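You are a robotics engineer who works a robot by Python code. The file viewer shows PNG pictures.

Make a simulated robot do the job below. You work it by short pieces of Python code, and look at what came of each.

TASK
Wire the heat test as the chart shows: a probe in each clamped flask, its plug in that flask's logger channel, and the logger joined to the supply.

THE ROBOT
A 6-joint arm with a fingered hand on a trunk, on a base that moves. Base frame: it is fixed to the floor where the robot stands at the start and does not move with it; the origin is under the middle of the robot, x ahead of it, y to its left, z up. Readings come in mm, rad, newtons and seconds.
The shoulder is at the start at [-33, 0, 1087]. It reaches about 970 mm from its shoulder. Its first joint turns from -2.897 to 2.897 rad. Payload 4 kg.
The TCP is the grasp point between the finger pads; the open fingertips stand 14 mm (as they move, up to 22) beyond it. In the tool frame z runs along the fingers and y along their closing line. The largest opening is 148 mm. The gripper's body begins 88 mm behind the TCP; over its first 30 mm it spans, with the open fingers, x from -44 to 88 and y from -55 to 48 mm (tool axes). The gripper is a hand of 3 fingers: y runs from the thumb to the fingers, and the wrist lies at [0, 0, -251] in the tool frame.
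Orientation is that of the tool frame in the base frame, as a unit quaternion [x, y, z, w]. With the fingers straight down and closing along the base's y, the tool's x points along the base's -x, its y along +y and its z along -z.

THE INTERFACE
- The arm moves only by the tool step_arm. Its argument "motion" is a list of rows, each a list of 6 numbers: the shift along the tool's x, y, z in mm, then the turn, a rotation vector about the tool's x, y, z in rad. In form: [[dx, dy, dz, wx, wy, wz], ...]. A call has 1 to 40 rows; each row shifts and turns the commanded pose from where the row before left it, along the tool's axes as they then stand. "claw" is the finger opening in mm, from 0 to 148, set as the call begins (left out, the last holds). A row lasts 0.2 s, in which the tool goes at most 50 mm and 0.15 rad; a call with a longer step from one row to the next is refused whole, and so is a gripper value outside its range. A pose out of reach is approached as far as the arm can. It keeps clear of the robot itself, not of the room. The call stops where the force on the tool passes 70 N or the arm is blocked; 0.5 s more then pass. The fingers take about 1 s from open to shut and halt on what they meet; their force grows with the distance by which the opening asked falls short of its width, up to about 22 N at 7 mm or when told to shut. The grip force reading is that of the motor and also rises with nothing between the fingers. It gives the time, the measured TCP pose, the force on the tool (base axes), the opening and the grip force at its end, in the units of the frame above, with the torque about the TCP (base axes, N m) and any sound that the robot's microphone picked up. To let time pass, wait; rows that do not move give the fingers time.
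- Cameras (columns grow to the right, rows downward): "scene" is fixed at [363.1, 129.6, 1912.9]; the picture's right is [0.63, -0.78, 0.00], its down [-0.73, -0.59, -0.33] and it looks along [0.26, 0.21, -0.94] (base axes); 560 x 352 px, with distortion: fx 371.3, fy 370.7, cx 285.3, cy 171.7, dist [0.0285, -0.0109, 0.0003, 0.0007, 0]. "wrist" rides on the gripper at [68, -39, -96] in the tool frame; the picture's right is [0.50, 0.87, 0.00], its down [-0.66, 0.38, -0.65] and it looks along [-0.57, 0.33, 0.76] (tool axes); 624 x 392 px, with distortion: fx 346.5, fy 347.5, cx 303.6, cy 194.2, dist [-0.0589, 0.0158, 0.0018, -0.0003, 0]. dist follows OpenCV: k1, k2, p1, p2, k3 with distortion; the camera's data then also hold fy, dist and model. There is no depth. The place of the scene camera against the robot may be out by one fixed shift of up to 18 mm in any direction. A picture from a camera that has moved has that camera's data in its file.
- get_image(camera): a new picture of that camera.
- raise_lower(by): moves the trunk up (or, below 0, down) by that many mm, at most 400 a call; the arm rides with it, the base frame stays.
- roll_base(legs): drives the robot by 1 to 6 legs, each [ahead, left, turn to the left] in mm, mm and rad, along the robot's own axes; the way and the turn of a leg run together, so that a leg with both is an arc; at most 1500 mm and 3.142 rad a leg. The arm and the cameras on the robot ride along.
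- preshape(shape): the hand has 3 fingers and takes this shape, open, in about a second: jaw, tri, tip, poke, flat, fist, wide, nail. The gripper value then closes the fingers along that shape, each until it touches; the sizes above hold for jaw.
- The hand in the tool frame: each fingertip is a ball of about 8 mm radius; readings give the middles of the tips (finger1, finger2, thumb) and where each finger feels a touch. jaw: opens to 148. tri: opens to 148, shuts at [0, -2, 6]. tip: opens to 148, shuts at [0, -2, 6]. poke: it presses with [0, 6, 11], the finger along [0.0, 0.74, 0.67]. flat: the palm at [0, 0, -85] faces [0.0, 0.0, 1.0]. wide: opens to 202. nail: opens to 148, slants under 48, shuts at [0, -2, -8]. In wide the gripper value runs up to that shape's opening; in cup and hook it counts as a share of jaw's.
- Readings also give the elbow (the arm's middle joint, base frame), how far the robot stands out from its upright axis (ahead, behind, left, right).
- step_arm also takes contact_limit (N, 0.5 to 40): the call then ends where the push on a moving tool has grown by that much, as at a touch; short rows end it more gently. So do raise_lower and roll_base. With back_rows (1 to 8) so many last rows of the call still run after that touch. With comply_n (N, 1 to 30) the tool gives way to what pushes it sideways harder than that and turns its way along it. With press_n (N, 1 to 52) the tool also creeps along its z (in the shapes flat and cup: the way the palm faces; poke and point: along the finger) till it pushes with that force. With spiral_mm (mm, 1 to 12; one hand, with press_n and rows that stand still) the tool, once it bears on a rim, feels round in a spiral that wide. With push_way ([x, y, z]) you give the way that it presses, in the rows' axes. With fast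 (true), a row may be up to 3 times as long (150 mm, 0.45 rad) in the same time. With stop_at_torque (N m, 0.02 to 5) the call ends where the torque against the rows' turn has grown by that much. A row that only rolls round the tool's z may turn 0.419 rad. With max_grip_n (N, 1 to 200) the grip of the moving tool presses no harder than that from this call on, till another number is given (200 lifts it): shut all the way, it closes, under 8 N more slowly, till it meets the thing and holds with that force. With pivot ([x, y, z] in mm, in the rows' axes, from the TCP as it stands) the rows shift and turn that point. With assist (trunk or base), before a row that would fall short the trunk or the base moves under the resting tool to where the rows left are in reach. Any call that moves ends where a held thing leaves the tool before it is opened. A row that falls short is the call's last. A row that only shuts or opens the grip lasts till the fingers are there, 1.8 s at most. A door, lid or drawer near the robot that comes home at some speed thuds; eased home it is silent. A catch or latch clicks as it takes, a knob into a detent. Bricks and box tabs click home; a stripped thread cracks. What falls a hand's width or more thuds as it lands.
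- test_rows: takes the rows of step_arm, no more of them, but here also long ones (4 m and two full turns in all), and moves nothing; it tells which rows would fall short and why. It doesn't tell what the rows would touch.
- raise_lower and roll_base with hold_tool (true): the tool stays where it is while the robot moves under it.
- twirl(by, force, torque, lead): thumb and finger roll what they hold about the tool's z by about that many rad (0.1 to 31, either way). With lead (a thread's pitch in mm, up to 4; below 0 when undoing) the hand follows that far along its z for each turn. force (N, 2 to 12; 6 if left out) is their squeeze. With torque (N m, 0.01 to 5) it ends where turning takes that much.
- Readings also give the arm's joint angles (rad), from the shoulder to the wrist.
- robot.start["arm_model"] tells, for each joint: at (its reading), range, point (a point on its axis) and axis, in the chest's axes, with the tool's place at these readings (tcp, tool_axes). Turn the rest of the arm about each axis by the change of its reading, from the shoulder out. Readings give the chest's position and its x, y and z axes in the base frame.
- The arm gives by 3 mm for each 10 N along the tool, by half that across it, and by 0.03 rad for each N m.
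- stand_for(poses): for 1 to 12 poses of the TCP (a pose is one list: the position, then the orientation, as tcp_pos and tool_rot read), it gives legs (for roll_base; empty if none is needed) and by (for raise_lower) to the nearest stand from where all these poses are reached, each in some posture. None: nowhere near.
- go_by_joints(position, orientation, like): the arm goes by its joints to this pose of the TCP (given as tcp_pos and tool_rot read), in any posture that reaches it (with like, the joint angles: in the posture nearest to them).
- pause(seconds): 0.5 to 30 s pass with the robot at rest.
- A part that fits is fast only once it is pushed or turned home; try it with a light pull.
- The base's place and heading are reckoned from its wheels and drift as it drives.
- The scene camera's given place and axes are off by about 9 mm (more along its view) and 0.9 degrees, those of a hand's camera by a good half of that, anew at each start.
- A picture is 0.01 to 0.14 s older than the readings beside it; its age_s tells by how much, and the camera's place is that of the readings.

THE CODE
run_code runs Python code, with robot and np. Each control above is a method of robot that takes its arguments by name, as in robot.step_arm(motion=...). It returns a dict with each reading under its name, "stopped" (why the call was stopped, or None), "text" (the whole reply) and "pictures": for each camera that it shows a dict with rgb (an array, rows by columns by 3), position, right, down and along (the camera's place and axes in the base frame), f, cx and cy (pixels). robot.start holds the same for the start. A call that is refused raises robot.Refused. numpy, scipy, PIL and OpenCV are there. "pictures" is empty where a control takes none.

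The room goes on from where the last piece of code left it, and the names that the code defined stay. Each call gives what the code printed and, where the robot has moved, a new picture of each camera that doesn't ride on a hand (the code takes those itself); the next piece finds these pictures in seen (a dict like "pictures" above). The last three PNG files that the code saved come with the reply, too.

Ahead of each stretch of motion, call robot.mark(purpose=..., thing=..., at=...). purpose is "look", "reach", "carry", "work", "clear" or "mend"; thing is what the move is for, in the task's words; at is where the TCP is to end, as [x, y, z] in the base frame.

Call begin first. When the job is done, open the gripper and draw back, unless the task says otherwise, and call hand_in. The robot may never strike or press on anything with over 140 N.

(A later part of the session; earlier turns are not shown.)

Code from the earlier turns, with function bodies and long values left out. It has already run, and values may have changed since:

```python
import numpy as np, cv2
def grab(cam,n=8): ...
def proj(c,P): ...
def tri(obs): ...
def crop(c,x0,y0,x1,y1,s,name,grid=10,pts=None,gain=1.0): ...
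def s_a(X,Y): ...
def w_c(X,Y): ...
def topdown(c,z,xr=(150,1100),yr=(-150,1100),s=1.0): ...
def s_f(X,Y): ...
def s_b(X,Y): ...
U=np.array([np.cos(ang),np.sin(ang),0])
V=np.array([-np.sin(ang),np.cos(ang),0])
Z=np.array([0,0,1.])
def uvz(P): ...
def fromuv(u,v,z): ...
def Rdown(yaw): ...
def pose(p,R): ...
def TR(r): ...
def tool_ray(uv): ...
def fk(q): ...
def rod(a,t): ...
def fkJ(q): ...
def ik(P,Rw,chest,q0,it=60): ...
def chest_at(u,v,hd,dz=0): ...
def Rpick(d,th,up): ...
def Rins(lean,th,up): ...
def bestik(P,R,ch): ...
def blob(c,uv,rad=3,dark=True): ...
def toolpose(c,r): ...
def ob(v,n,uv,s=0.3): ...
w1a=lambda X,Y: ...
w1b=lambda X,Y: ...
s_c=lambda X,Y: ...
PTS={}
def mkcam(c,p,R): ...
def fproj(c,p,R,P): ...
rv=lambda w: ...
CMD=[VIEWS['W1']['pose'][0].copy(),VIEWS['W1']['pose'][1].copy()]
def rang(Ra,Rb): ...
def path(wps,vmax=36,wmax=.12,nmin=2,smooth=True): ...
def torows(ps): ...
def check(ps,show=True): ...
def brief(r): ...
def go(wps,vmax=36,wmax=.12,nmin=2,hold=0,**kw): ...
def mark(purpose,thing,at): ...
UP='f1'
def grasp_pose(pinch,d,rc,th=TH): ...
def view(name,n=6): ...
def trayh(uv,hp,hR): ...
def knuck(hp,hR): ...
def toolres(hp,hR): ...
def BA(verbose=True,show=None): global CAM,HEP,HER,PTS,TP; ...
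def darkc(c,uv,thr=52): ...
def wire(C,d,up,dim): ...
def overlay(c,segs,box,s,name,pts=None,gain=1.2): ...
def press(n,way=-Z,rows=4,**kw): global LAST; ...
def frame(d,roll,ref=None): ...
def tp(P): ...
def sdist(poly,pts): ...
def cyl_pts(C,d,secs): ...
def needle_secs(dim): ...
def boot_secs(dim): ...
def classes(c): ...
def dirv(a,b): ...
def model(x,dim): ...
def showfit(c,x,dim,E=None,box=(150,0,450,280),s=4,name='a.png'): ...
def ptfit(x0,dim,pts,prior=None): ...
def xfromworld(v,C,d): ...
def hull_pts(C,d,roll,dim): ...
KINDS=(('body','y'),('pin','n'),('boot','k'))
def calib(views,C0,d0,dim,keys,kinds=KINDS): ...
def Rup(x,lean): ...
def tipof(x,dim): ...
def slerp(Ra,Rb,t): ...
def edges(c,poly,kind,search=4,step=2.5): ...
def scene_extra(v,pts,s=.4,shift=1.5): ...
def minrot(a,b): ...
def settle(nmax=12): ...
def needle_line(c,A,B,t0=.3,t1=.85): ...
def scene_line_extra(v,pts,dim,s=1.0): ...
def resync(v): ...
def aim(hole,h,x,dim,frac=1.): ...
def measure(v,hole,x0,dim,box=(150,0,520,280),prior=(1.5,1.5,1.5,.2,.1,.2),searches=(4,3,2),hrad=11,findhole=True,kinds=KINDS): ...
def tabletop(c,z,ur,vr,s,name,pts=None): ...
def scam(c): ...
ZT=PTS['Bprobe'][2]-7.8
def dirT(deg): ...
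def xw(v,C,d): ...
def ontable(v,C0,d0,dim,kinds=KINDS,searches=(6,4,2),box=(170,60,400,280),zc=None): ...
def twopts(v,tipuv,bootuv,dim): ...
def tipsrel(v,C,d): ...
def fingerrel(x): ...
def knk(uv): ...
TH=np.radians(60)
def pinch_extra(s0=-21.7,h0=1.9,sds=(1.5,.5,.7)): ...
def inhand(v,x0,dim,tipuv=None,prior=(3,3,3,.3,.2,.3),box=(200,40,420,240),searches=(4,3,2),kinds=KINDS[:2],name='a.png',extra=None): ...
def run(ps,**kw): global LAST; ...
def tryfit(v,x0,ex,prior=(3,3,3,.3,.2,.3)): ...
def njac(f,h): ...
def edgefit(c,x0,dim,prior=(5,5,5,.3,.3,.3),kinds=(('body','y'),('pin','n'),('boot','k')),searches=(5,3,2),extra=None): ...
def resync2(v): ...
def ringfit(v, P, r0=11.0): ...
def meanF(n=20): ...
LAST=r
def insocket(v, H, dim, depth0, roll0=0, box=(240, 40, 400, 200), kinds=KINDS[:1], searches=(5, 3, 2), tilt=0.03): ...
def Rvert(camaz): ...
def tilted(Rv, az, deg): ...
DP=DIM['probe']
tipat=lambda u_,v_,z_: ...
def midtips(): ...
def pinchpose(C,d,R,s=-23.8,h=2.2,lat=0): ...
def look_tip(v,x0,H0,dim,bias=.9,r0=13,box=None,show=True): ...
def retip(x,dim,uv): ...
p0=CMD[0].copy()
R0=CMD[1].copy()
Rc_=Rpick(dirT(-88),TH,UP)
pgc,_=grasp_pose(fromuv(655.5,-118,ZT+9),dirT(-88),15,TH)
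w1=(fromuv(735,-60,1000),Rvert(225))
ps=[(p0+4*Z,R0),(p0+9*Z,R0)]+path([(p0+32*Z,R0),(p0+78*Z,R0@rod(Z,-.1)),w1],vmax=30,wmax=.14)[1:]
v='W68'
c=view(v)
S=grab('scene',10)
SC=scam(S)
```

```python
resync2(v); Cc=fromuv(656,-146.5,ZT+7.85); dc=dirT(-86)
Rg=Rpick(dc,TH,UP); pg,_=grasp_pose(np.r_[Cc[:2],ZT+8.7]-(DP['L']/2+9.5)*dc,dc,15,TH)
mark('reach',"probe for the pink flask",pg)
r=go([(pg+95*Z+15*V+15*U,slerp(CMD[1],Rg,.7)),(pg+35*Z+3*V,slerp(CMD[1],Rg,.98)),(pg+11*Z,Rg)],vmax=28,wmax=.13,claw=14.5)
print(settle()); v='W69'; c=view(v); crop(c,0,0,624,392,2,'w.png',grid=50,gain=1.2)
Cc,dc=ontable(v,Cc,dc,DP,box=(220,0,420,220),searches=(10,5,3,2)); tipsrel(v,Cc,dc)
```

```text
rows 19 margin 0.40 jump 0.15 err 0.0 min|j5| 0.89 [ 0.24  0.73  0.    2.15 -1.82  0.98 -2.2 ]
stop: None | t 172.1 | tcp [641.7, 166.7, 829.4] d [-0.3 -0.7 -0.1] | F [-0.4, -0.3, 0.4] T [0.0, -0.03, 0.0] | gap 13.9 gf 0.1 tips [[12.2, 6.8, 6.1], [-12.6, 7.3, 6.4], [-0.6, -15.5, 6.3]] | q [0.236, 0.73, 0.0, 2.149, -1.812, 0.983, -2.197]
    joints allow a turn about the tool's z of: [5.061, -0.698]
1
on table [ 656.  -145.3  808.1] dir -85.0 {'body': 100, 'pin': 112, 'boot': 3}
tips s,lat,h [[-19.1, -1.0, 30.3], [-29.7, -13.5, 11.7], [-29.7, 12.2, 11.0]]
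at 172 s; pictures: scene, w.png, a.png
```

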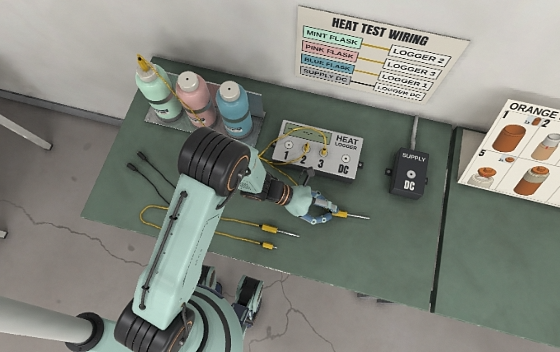

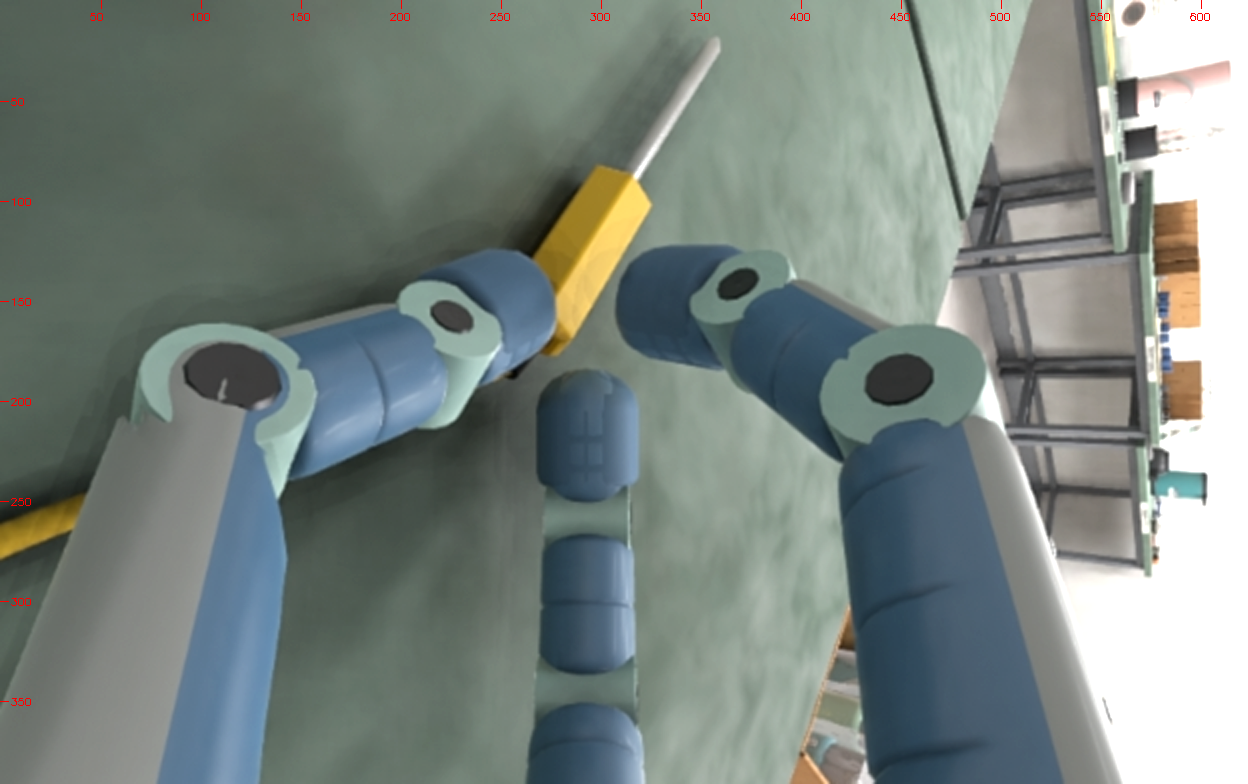

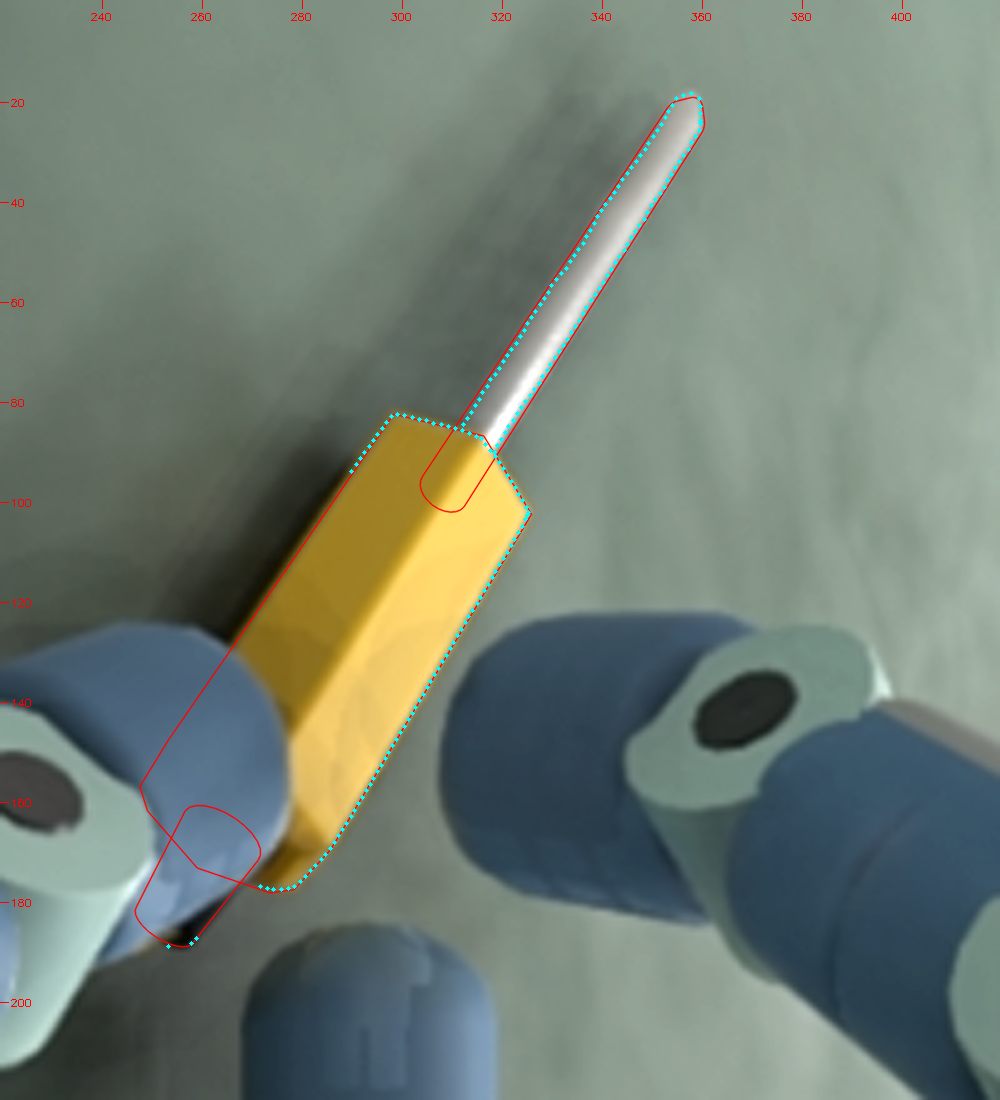

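```python
resync2(v); p0=CMD[0].copy(); R0=CMD[1].copy(); sh=-1.9*dc+.6*np.cross(Z,dc)
r=run([(p0-h*Z+sh*min(1,h/4),R0) for h in (2.5,5.5,8,9.5,10.7,11.9,13.1,14.3)],contact_limit=4)
p1=CMD[0].copy(); R1=CMD[1].copy()
r=run([(p1-1.8*Z,R1)]*2); p,R=TR(r); print('tip heights',((np.array(r['fingertips'])@R.T+p)[:,2]-ZT).round(1))
v='W70'; c=view(v); Cc,dc=ontable(v,Cc,dc,DP,box=(220,0,420,220),searches=(4,3,2)); tipsrel(v,Cc,dc)
```

```text
stop: stopped in row 8: the force on the tool changed by as much as was asked; the commanded pose now lies on the row's line, as far along as the tool got | t 174.2 | tcp [641.1, 168.8, 818.0] d [0. 0. 0.] | F [-0.2, -0.7, 0.7] T [0.0, 0.03, -0.01] | gap 14.5 gf 0.1 tips [[12.2, 6.8, 6.1], [-13.0, 8.1, 6.0], [-0.6, -15.5, 6.3]] | q [0.227, 0.759, 0.0, 2.136, -1.815, 0.988, -2.18]
    touch: [-, [-34.4, 10.9, -4.3], [-4.6, -15.8, 15.0]]
    joints allow a turn about the tool's z of: [5.061, -0.698]
    stopped in row 8: the force on the tool changed by as much as was asked; the commanded pose now lies on the row's line, as far along as the tool got
stop: None | t 174.9 | tcp [641.2, 169.2, 817.5] d [0.1 0.4 1.3] | F [0.9, 0.1, 5.8] T [0.02, 0.03, 0.05] | gap 13.8 gf 0.2 tips [[12.2, 6.8, 6.1], [-11.7, 7.9, 5.9], [0.6, -14.0, 6.1]] | q [0.227, 0.763, 0.0, 2.135, -1.815, 0.99, -2.176]
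    touch: [-, [-33.8, 13.0, -4.4], [-5.3, -14.9, 14.8]]
    joints allow a turn about the tool's z of: [5.061, -0.698]
tip heights [26.3  8.9  8.6]
on table [ 656.1 -144.9  808.1] dir -85.0 {'body': 71, 'pin': 109, 'boot': 10}
tips s,lat,h [[-21.6, 0.3, 18.7], [-32.1, -12.3, 1.3], [-31.6, 12.8, 1.0]]
at 175 s; pictures: scene, a.png
```

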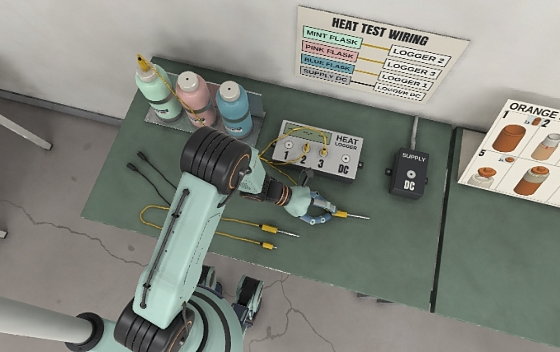

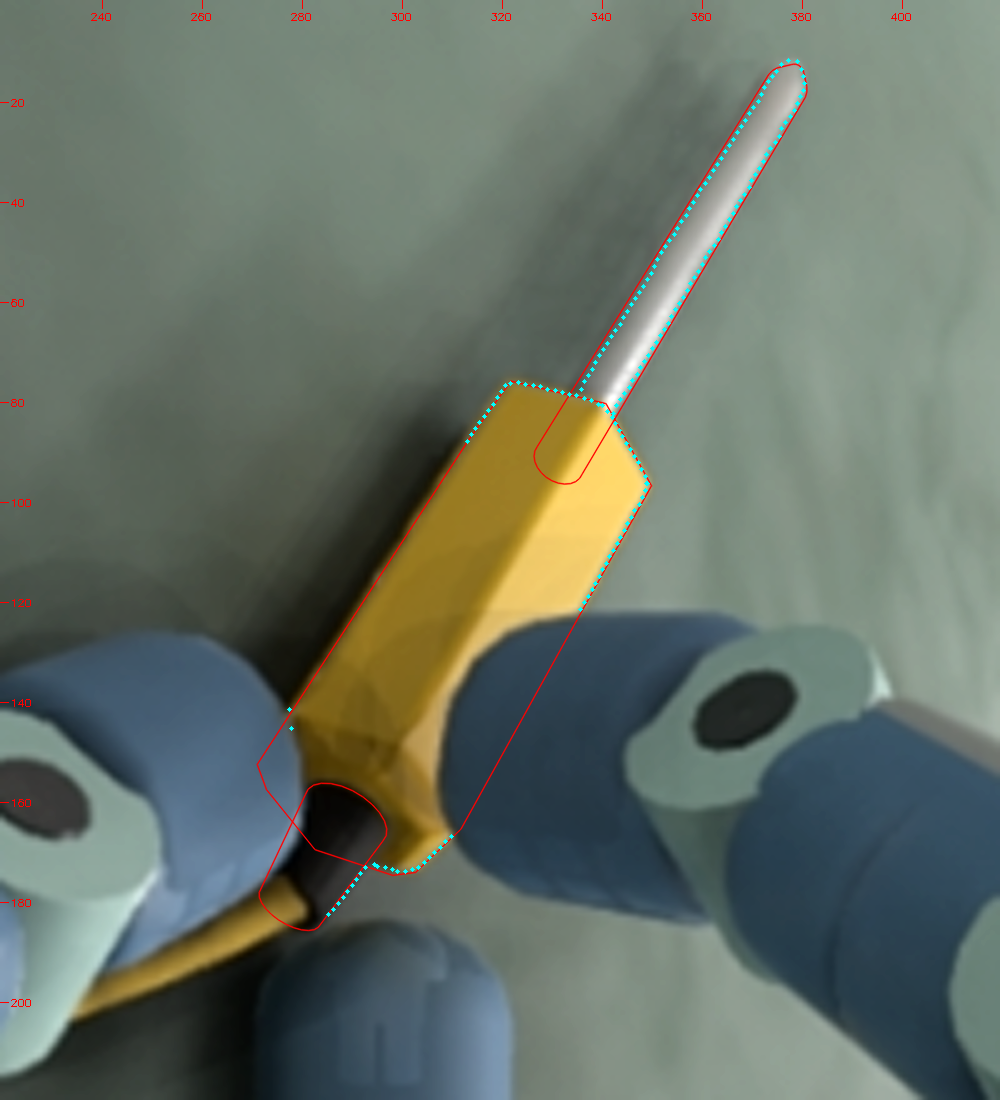

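```python
p1=CMD[0].copy(); R1=CMD[1].copy()
r=run([(p1-.4*Z+1.3*dc,R1)]*3,claw=0,max_grip_n=8)
mark('carry',"probe, to the pink flask",PTS['pink']+140*Z)
p1=CMD[0].copy(); m=midtips(); pin0=p1+R1@m; ax=np.cross(Z,dc)
def liftpose(h,back=0.):
    a=np.arcsin(np.clip((h-6)/124,0,1)); R=rod(ax,a)@R1; return pin0+h*Z+124*(1-np.cos(a))*dc*(1-back)-R@m,R
r=run([liftpose(h) for h in (4,9,15,22,29,35)])
print(settle()); v='W71'; c=view(v); crop(c,0,0,624,392,2,'w.png',grid=50,gain=1.2)
x0=xw('W70',Cc,dc); exP=lambda:pinch_extra(s0=-31,h0=2,sds=(1.5,1,2))
x=inhand(v,x0,DP,box=(220,0,420,220),extra=exP(),searches=(10,5,3,2)); fingerrel(x)
```

```text
stop: None | t 175.8 | tcp [642.4, 168.5, 816.0] d [0.7 0.8 0.2] | F [0.4, -0.1, 3.0] T [-0.07, -0.02, -0.04] | gap 0.0 gf 5.2 tips [[8.0, 5.5, 6.0], [-8.4, 6.7, 6.6], [0.3, -9.0, 7.1]] | q [0.23, 0.766, 0.0, 2.133, -1.819, 0.99, -2.175]
    mean force: [0.3, 0.56, 2.85]
    touch: [[5.3, 4.2, 13.1], [-6.2, 1.5, 8.5], [-2.6, -3.8, 7.6]]
    joints allow a turn about the tool's z of: [5.061, -0.698]
stop: None | t 177.4 | tcp [643.1, 163.6, 850.8] d [-1.2  0.4 -0.7] | F [0.5, -0.2, 0.3] T [-0.01, -0.02, -0.03] | gap 0.2 gf 5.7 tips [[5.6, 4.4, 5.6], [-8.7, 5.1, 6.8], [0.0, -9.0, 6.1]] | q [0.332, 0.559, 0.0, 2.157, -1.684, 0.693, -2.475]
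    touch: [[4.3, 3.7, 12.2], [-6.0, 1.7, 8.2], [-1.6, -3.3, 6.4]]
    joints allow a turn about the tool's z of: [5.411, -0.524]
1
x [ 5.   4.6 36.4] [63.2  1.8 -8.3] ex [-0.6 -0.1  0.7] {'body': 48, 'pin': 45} tip [ 657.3 -237.8  804.1] d [ 0.034 -0.958 -0.285]
finger s,rad,ang [(-27.3, 14.3, 101), (-31.4, 8.8, 169), (-32.3, 9.1, 34)]
at 177 s; pictures: scene, w.png, a.png
```

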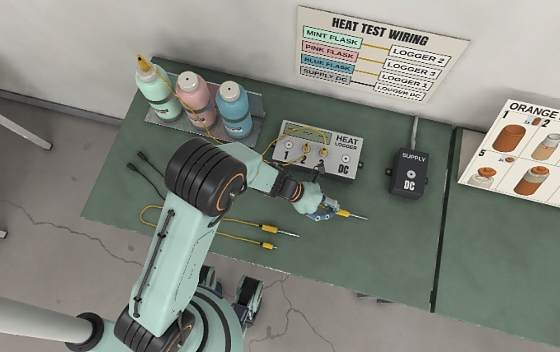

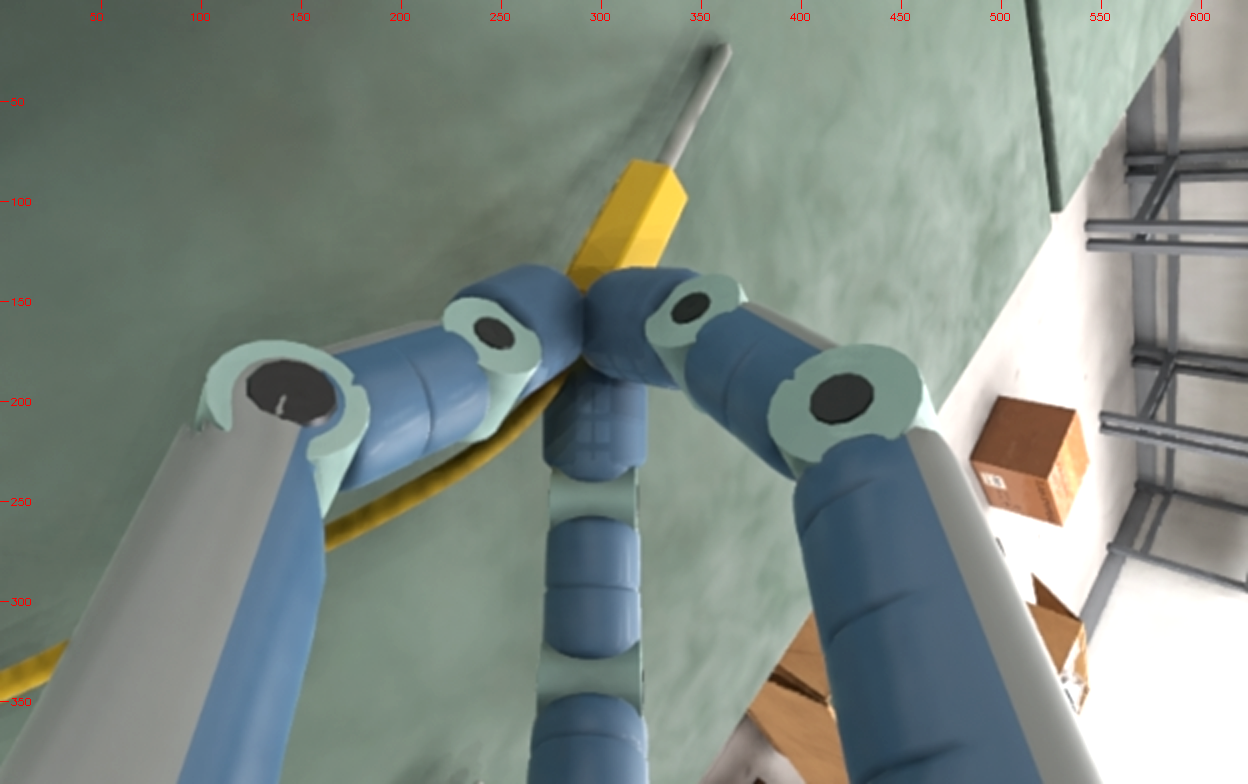

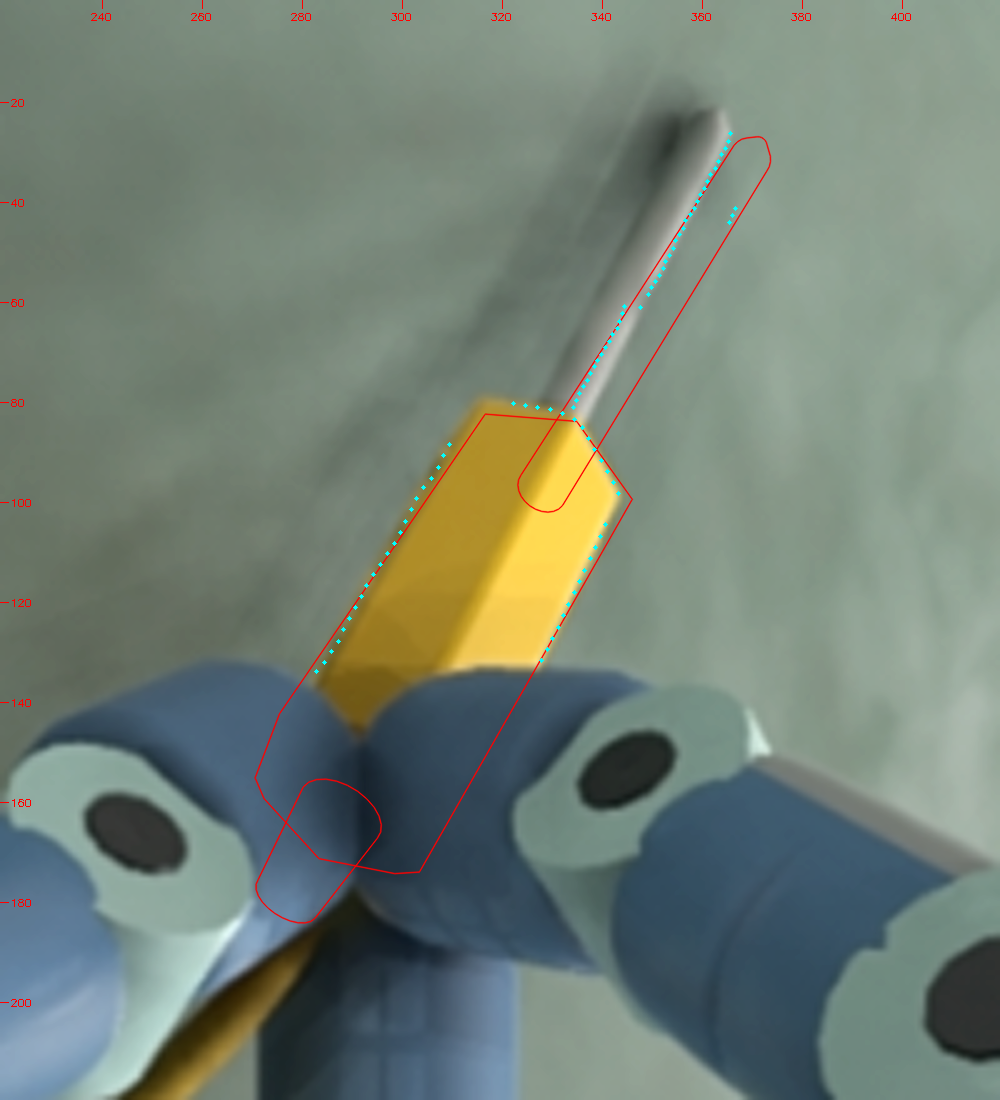

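```python
x=inhand(v,x,DP,tipuv=(362.5,23),box=(220,0,420,220),extra=exP(),searches=(3,2,2)); fingerrel(x); XP=x.copy()
resync2(v); p,R=CMD; tip0=p+R@tipof(XP,DP); d0=R@dirv(XP[3],XP[4]); a0=np.degrees(np.arcsin(-d0[2])); psi0=np.degrees(np.arctan2(d0@V,d0@U))%360; print(uvz(tip0),a0,psi0)
Rs0=R.copy()
def orient(psi,a):
    return rod(Z,np.radians(psi-psi0))@rod(np.cross(Z,dirT(psi0)),np.radians(a-a0))@Rs0
def attip(tip,psi,a):
    R=orient(psi,a); return tip-R@tipof(XP,DP),R
for seq in ([(260,28),(235,42),(205,55),(185,70),(185,85)],[(250,26),(220,38),(195,52),(180,68),(180,85)],[(245,25),(210,36),(180,50),(165,68),(170,85)]):
    w=[attip(tip0+i*(1*Z+12*V),*s) for i,s in enumerate(seq,1)]
    ps=path(w,vmax=24,wmax=.1); check(ps)
    ch=(np.array(LAST['chest position']),np.array(LAST['chest axes']).T); q=np.array(LAST['joint angles']); o=[]
    for p_,R_ in ps:
        q,e,m=ik(p_,R_,ch,q); o.append(q[4:].round(1).tolist())
    print(o[::2])
```

```text
x [ 5.6  4.1 36.1] [65.4 -0.6 -2.8] ex [-0.5  0.6 -0.1] {'body': 57, 'pin': 95} tip [ 661.9 -236.4  800.9] d [ 0.075 -0.943 -0.323]
finger s,rad,ang [(-27.7, 12.8, 92), (-31.7, 7.8, 173), (-31.9, 9.1, 16)]
[ 661.88309401 -236.39340295  800.90060539] 18.845102689232164 274.5548509608599
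rows 23 margin 0.00 jump 0.22 err 168.3 min|j5| 0.67 [ 0.91  0.45  0.    1.8   0.66  0.72 -3.  ]
[[-1.6, 0.7, -2.5], [-1.2, 0.7, -2.8], [-0.9, 0.7, -3.0], [-0.6, 0.8, -3.0], [-0.4, 0.9, -3.0], [-0.3, 1.0, -3.0], [-0.2, 1.1, -3.0], [-0.1, 1.1, -3.0], [0.1, 1.0, -3.0], [0.2, 0.9, -3.0], [0.4, 0.8, -3.0], [0.7, 0.7, -3.0]]
rows 24 margin 0.00 jump 0.19 err 142.8 min|j5| 0.68 [ 0.9   0.44  0.    1.82  0.66  0.68 -3.  ]
[[-1.6, 0.7, -2.5], [-1.2, 0.7, -2.8], [-0.9, 0.8, -2.9], [-0.7, 1.0, -3.0], [-0.5, 1.1, -3.0], [-0.4, 1.2, -3.0], [-0.3, 1.2, -3.0], [-0.2, 1.2, -3.0], [-0.0, 1.2, -2.9], [0.1, 1.0, -2.9], [0.3, 0.9, -3.0], [0.6, 0.7, -3.0]]
rows 27 margin 0.00 jump 0.18 err 86.5 min|j5| 0.60 [ 0.88  0.41  0.    1.86  0.65  0.6  -3.  ]
[[-1.6, 0.7, -2.5], [-1.3, 0.8, -2.7], [-1.0, 0.9, -2.9], [-0.8, 1.0, -3.0], [-0.6, 1.1, -3.0], [-0.5, 1.3, -3.0], [-0.3, 1.4, -3.0], [-0.2, 1.4, -2.9], [-0.1, 1.4, -2.8], [-0.0, 1.4, -2.7], [0.1, 1.2, -2.7], [0.2, 0.9, -2.7], [0.4, 0.7, -3.0], [0.6, 0.6, -3.0]]
at 177 s; pictures: a.png
```

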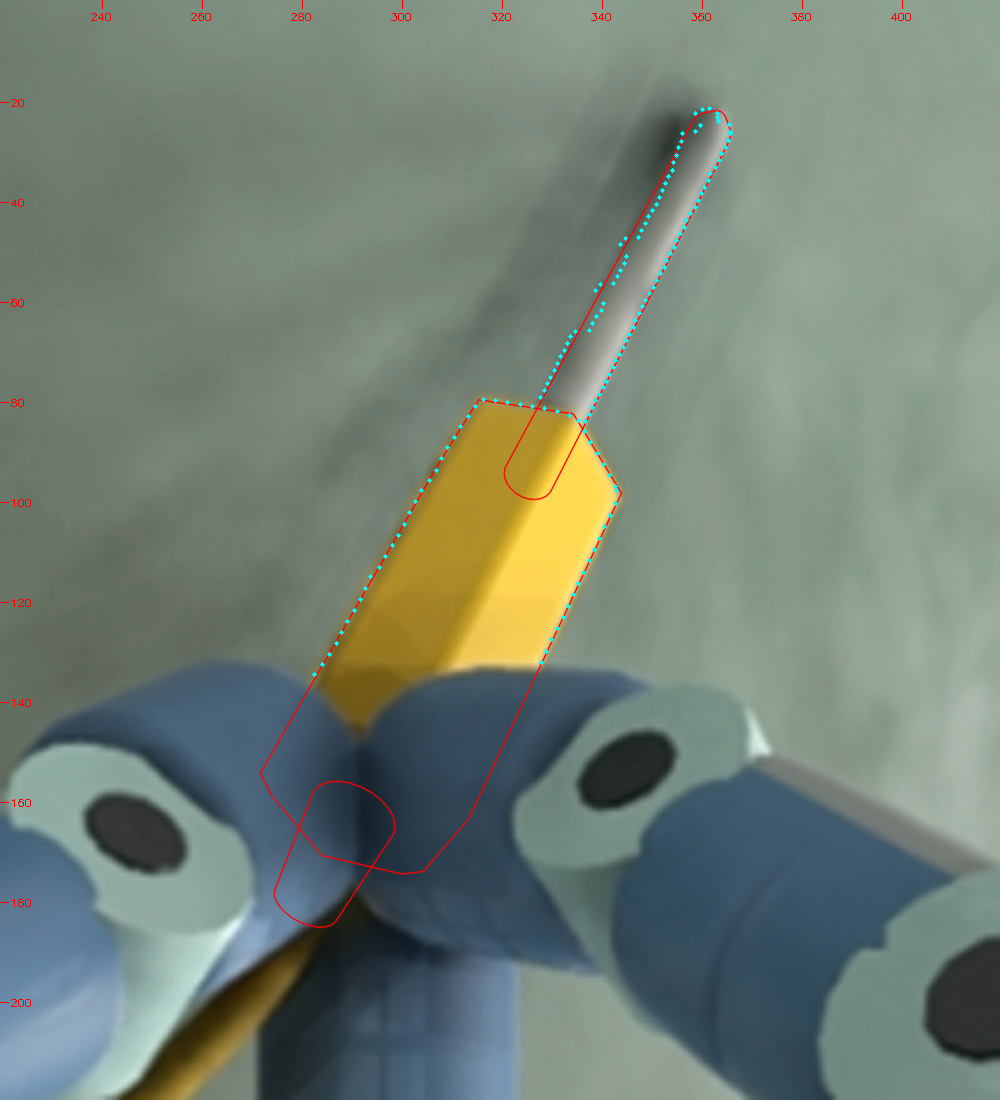

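```python
ch=(np.array(LAST['chest position']),np.array(LAST['chest axes']).T)
def qs_of(ps):
    q=np.array(LAST['joint angles']); o=[]
    for p_,R_ in ps:
        q,e,m=ik(p_,R_,ch,q); o.append(q.copy())
    return np.array(o)
dX=dirv(XP[3],XP[4]); tX=tipof(XP,DP)
def standup(lean,tw,end=(665,-70),n=8,rise=8):
    Rt=Rup(XP,np.radians(lean)); w=[]; tipE=fromuv(end[0],end[1],ZT+1)
    for t in np.linspace(0,1,n+1)[1:]:
        R=slerp(Rs0,Rt,t); R=R@rod(dX,tw*np.sin(np.pi*t)); tip=tip0+(tipE-tip0)*t+rise*t*t*Z; w.append((tip-R@tX,R))
    return w
for lean in (130,150,170):
    for tw in (0,.2,.4):
        w=standup(lean,tw); ps=path(w,vmax=26,wmax=.1); print(lean,tw,end=' '); check(ps)
        if tw==.2: print('    pitch',[int(np.degrees(np.arcsin(-(R_@dX)[2]))) for p_,R_ in w],'head',[int(np.degrees(np.arctan2((R_@dX)@V,(R_@dX)@U))%360) for p_,R_ in w],'tcp',[uvz(p_).round().astype(int).tolist() for p_,R_ in w[1::2]])
```

```text
130 0 rows 29 margin 0.33 jump 0.09 err 0.0 min|j5| 0.20 [ 0.53  0.18  0.    2.23 -0.35  0.2  -1.37]
130 0.2 rows 29 margin 0.33 jump 0.06 err 0.0 min|j5| 0.20 [ 0.53  0.18  0.    2.23 -0.35  0.2  -1.37]
    pitch [23, 29, 37, 46, 56, 67, 78, 90] head [263, 252, 242, 233, 225, 216, 209, 178] tcp [[692, -90, 872], [708, -82, 901], [696, -78, 927], [659, -64, 938]]
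130 0.4 rows 30 margin 0.33 jump 0.08 err 0.0 min|j5| 0.20 [ 0.53  0.18  0.    2.23 -0.35  0.2  -1.37]
150 0 rows 26 margin 0.18 jump 0.18 err 0.1 min|j5| 0.20 [ 0.63  0.17  0.    2.25  0.7   0.2  -2.82]
150 0.2 rows 27 margin 0.18 jump 0.25 err 0.1 min|j5| 0.20 [ 0.63  0.17  0.    2.25  0.71  0.2  -2.82]
code119:17: RuntimeWarning: invalid value encountered in arcsin
  if tw==.2: print('    pitch',[int(np.degrees(np.arcsin(-(R_@dX)[2]))) for p_,R_ in w],'head',[int(np.degrees(np.arctan2((R_@dX)@V,(R_@dX)@U))%360) for p_,R_ in w],'tcp',[uvz(p_).round().astype(int).tolist() for p_,R_ in w[1::2]])
Traceback (most recent call last):
  File "code119", line 17, in <module>
    if tw==.2: print('    pitch',[int(np.degrees(np.arcsin(-(R_@dX)[2]))) for p_,R_ in w],'head',[int(np.degrees(np.arctan2((R_@dX)@V,(R_@dX)@U))%360) for p_,R_ in w],'tcp',[uvz(p_).round().astype(int).tolist() for p_,R_ in w[1::2]])
                                  ~~~^^^^^^^^^^^^^^^^^^^^^^^^^^^^^^^^^^^^
ValueError: cannot convert float NaN to integer
at 177 s; pictures: none, as the robot has not moved
```

```python
w=standup(145,.15,end=(670,-40),rise=14)[:6]; ps=path(w,vmax=24,wmax=.1); check(ps)
Rf=Rup(XP,np.radians(165)); pf=PTS['pink']+20*Z-Rf@tX
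sv=list(CMD); CMD[0],CMD[1]=ps[-1]; Rq=CMD[1]
p2=path([(fromuv(705,60,1040),slerp(Rq,Rf,.5)),(fromuv(760,230,1170),slerp(Rq,Rf,.9)),(pf+12*Z-25*U-25*V,Rf),(pf,Rf)]); CMD[0],CMD[1]=sv; wj=check(ps+p2)
assert wj[2]<2
r=run(ps)
print(settle()); v='W72'; c=view(v); crop(c,0,0,624,392,2,'w.png',grid=50,gain=1.2,pts=[tp(tX)])
```

```text
rows 22 margin 0.42 jump 0.07 err 0.0 min|j5| 0.42 [ 0.42  0.27  0.    2.06 -0.46  0.42 -1.92]
rows 40 margin 0.42 jump 0.10 err 0.0 min|j5| 0.42 [-0.4   0.24  0.    1.31 -0.35  1.11 -1.32]
stop: None | t 182.2 | tcp [655.0, 235.4, 931.6] d [ 0.1 -1.4  0.5] | F [0.1, 0.0, -0.1] T [0.0, 0.0, -0.01] | gap 0.2 gf 5.7 tips [[4.7, 3.4, 5.6], [-8.3, 6.6, 5.5], [0.0, -9.0, 6.1]] | q [0.422, 0.269, 0.0, 2.061, -0.461, 0.419, -1.913]
    touch: [-, [-4.9, 1.5, 6.9], [-1.0, -3.2, 6.9]]
    joints allow a turn about the tool's z of: [4.887, -1.047]
1
at 182 s; pictures: scene, w.png
```

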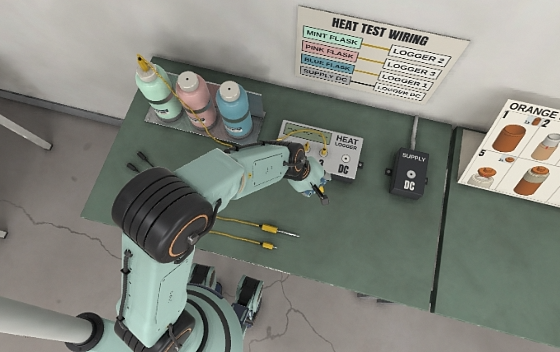

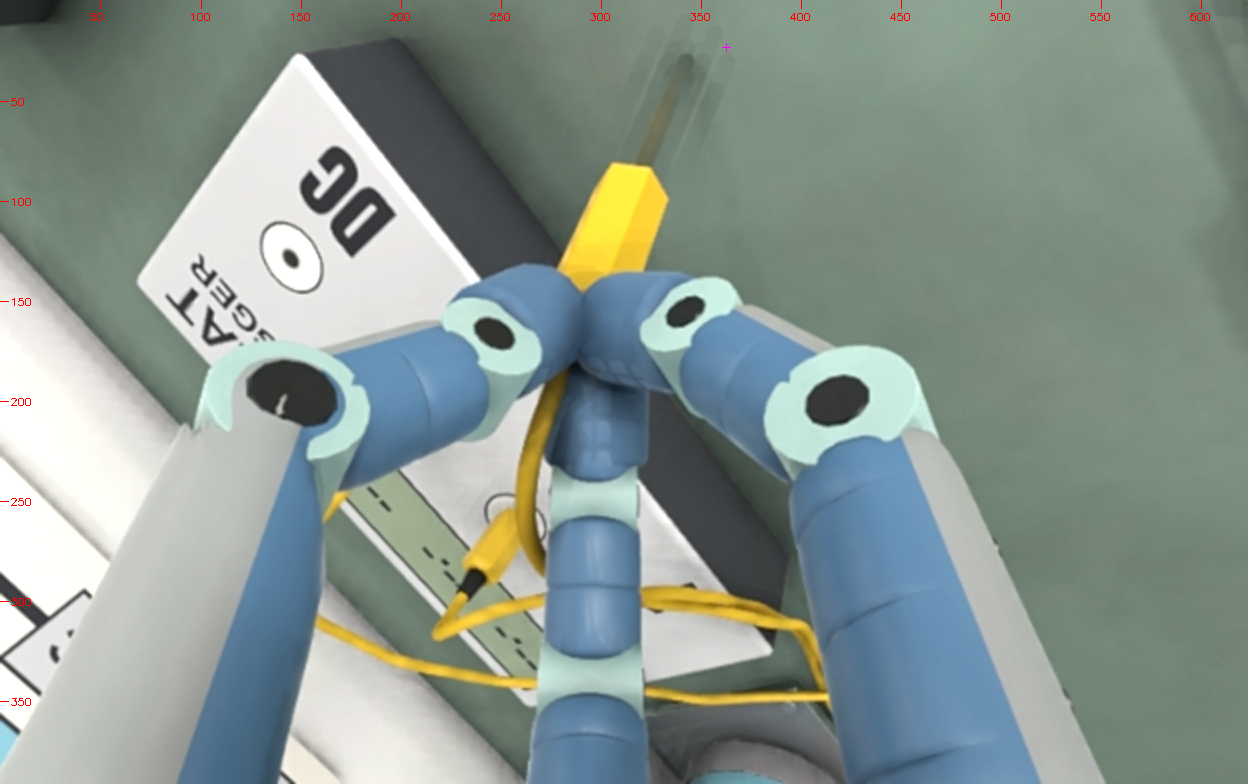

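```python
x=inhand(v,XP,DP,tipuv=(343,29.5),box=(220,0,420,220),extra=exP(),searches=(3,2,2),kinds=KINDS[:1]); fingerrel(x); XP=x.copy(); tX=tipof(XP,DP); dX=dirv(XP[3],XP[4])
resync2(v); Rf=Rup(XP,np.radians(165)); pf=PTS['pink']+20*Z-Rf@tX; Rq=CMD[1].copy()
r=go([(fromuv(700,50,1010),slerp(Rq,Rf,.6)),(fromuv(745,215,1130),Rf)],vmax=22,wmax=.08)
print(settle()); v='W73'; c=view(v); crop(c,0,0,624,392,2,'w.png',grid=50,gain=1.2,pts=[tp(tX)])
S=grab('scene',6); crop(S,120,30,400,260,4,'s2.png',grid=20)
```

```text
x [ 3.5  2.3 37.6] [71.4 -0.9 -1.3] ex [-1.2 -0.3  0.1] {'body': 54} tip [680.5 -94.7 807.3] d [-0.167 -0.282 -0.945]
finger s,rad,ang [(-29.8, 11.7, 90), (-33.2, 9.5, 165), (-32.5, 8.7, 13)]
rows 18 margin 0.45 jump 0.06 err 0.0 min|j5| 0.42 [-0.11 -0.07  0.    1.85 -0.17  0.9  -1.6 ]
stop: None | t 186.3 | tcp [588.3, 505.2, 1130.9] d [-0.9  1.1  0.9] | F [-0.4, 0.0, -0.2] T [0.0, 0.0, 0.02] | gap 0.2 gf 6.0 tips [[4.7, 3.4, 5.6], [-8.3, 6.6, 5.5], [0.0, -9.0, 6.1]] | q [-0.105, -0.072, 0.0, 1.845, -0.161, 0.908, -1.606]
    touch: [-, [-4.8, 1.5, 6.2], [-0.7, -2.4, 6.8]]
    joints allow a turn about the tool's z of: [4.538, -1.396]
1
at 186 s; pictures: scene, a.png, w.png, s2.png
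```

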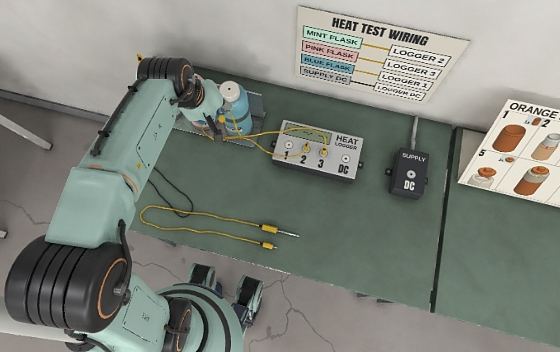

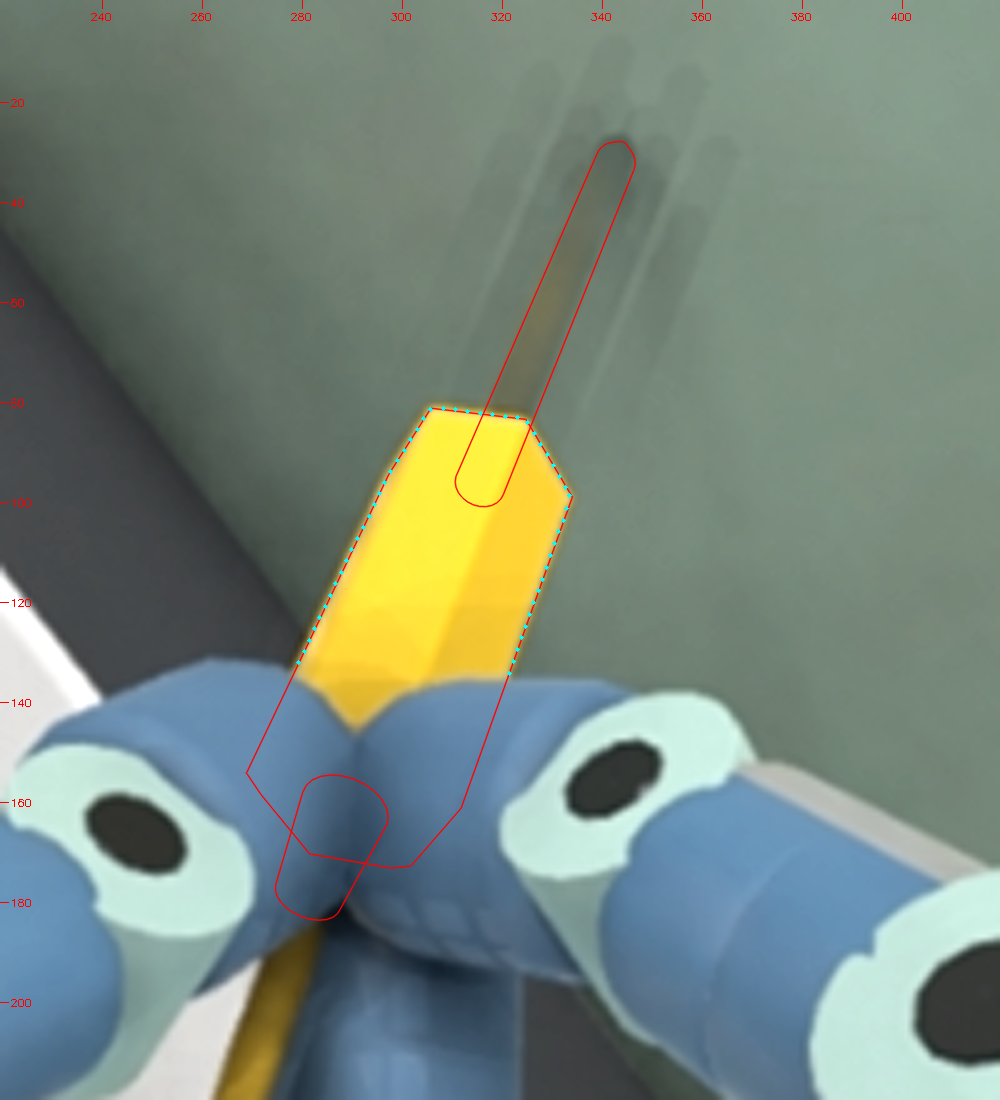

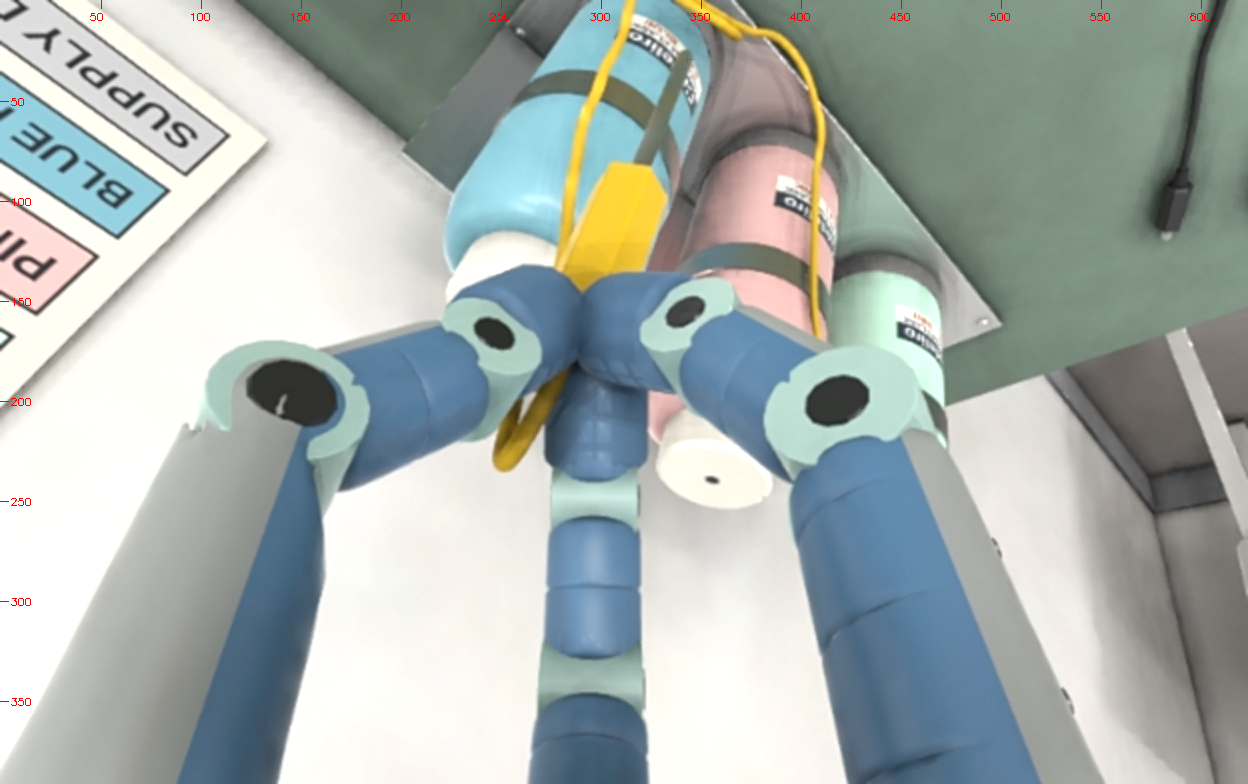

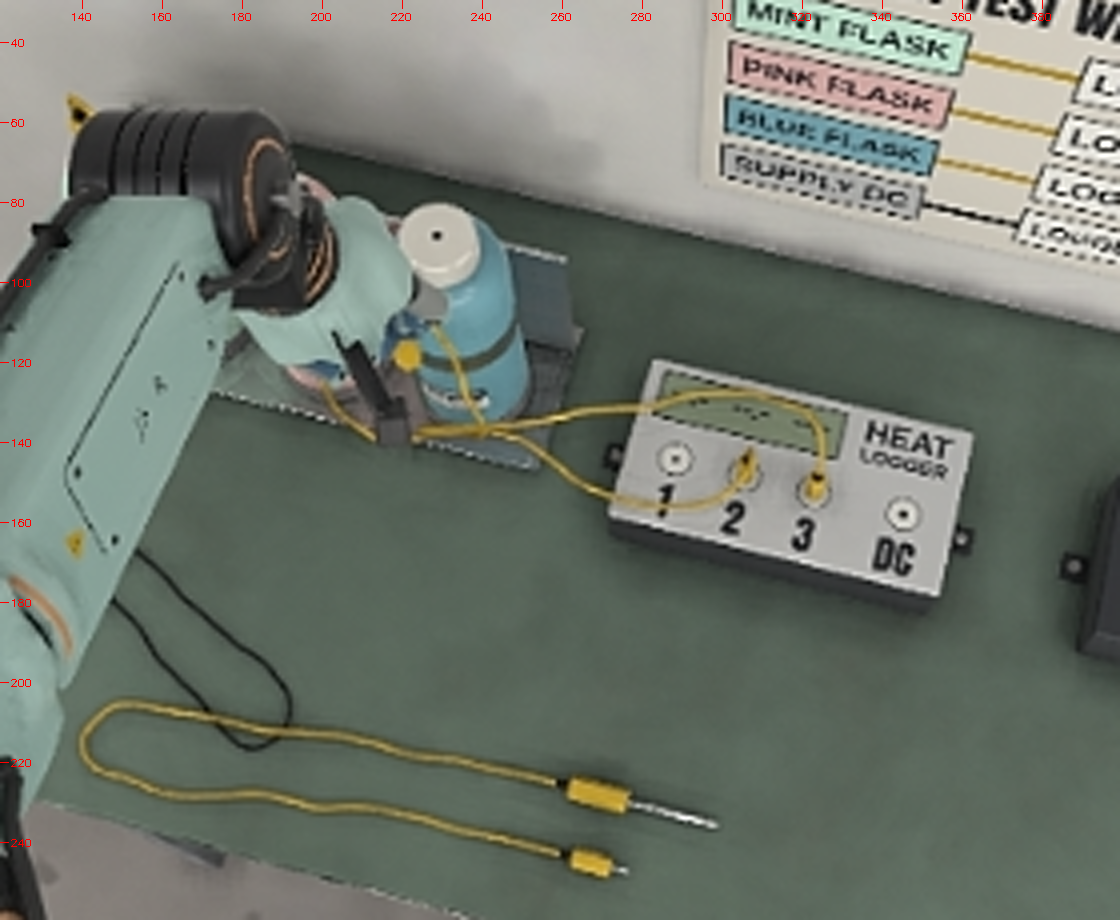

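```python
resync2(v); pf=PTS['pink']+16*Z-Rf@tX
r=go([(fromuv(790,290,1188),Rf),(pf+12*Z-16*U-12*V,Rf),(pf,Rf)],vmax=20)
print(settle()); v='W74'; c=view(v); crop(c,150,0,500,250,3,'w.png',grid=50,gain=1.1,pts=[tp(tX),proj(CAM[v],PTS['pink'])])
x=inhand(v,XP,DP,box=(280,0,400,150),extra=exP(),searches=(5,3,2,2)); fingerrel(x)
```

```text
rows 13 margin 0.74 jump 0.07 err 0.0 min|j5| 0.92 [-0.37  0.3   0.    1.19 -0.26  1.24 -1.37]
stop: None | t 189.3 | tcp [630.0, 676.6, 1182.3] d [-1.5 -1.   0.2] | F [0.1, -0.8, -0.6] T [0.02, 0.01, -0.01] | gap 0.2 gf 6.5 tips [[4.7, 3.4, 5.6], [-8.3, 6.6, 5.5], [0.0, -9.0, 6.1]] | q [-0.372, 0.298, 0.0, 1.194, -0.255, 1.237, -1.374]
    touch: [-, [-4.9, 2.1, 7.5], [-1.4, -3.1, 7.4]]
    joints allow a turn about the tool's z of: [4.363, -1.571]
1
x [ 3.4  2.1 37.5] [71.  -2.1 -1.2] ex [-1.1  0.3  0.3] {'body': 55, 'pin': 85} tip [ 860.8  352.1 1052.2] d [-0.014 -0.013 -1.   ]
finger s,rad,ang [(-29.6, 12.1, 88), (-33.2, 9.1, 162), (-32.1, 9.3, 14)]
at 189 s; pictures: scene, w.png, a.png
```

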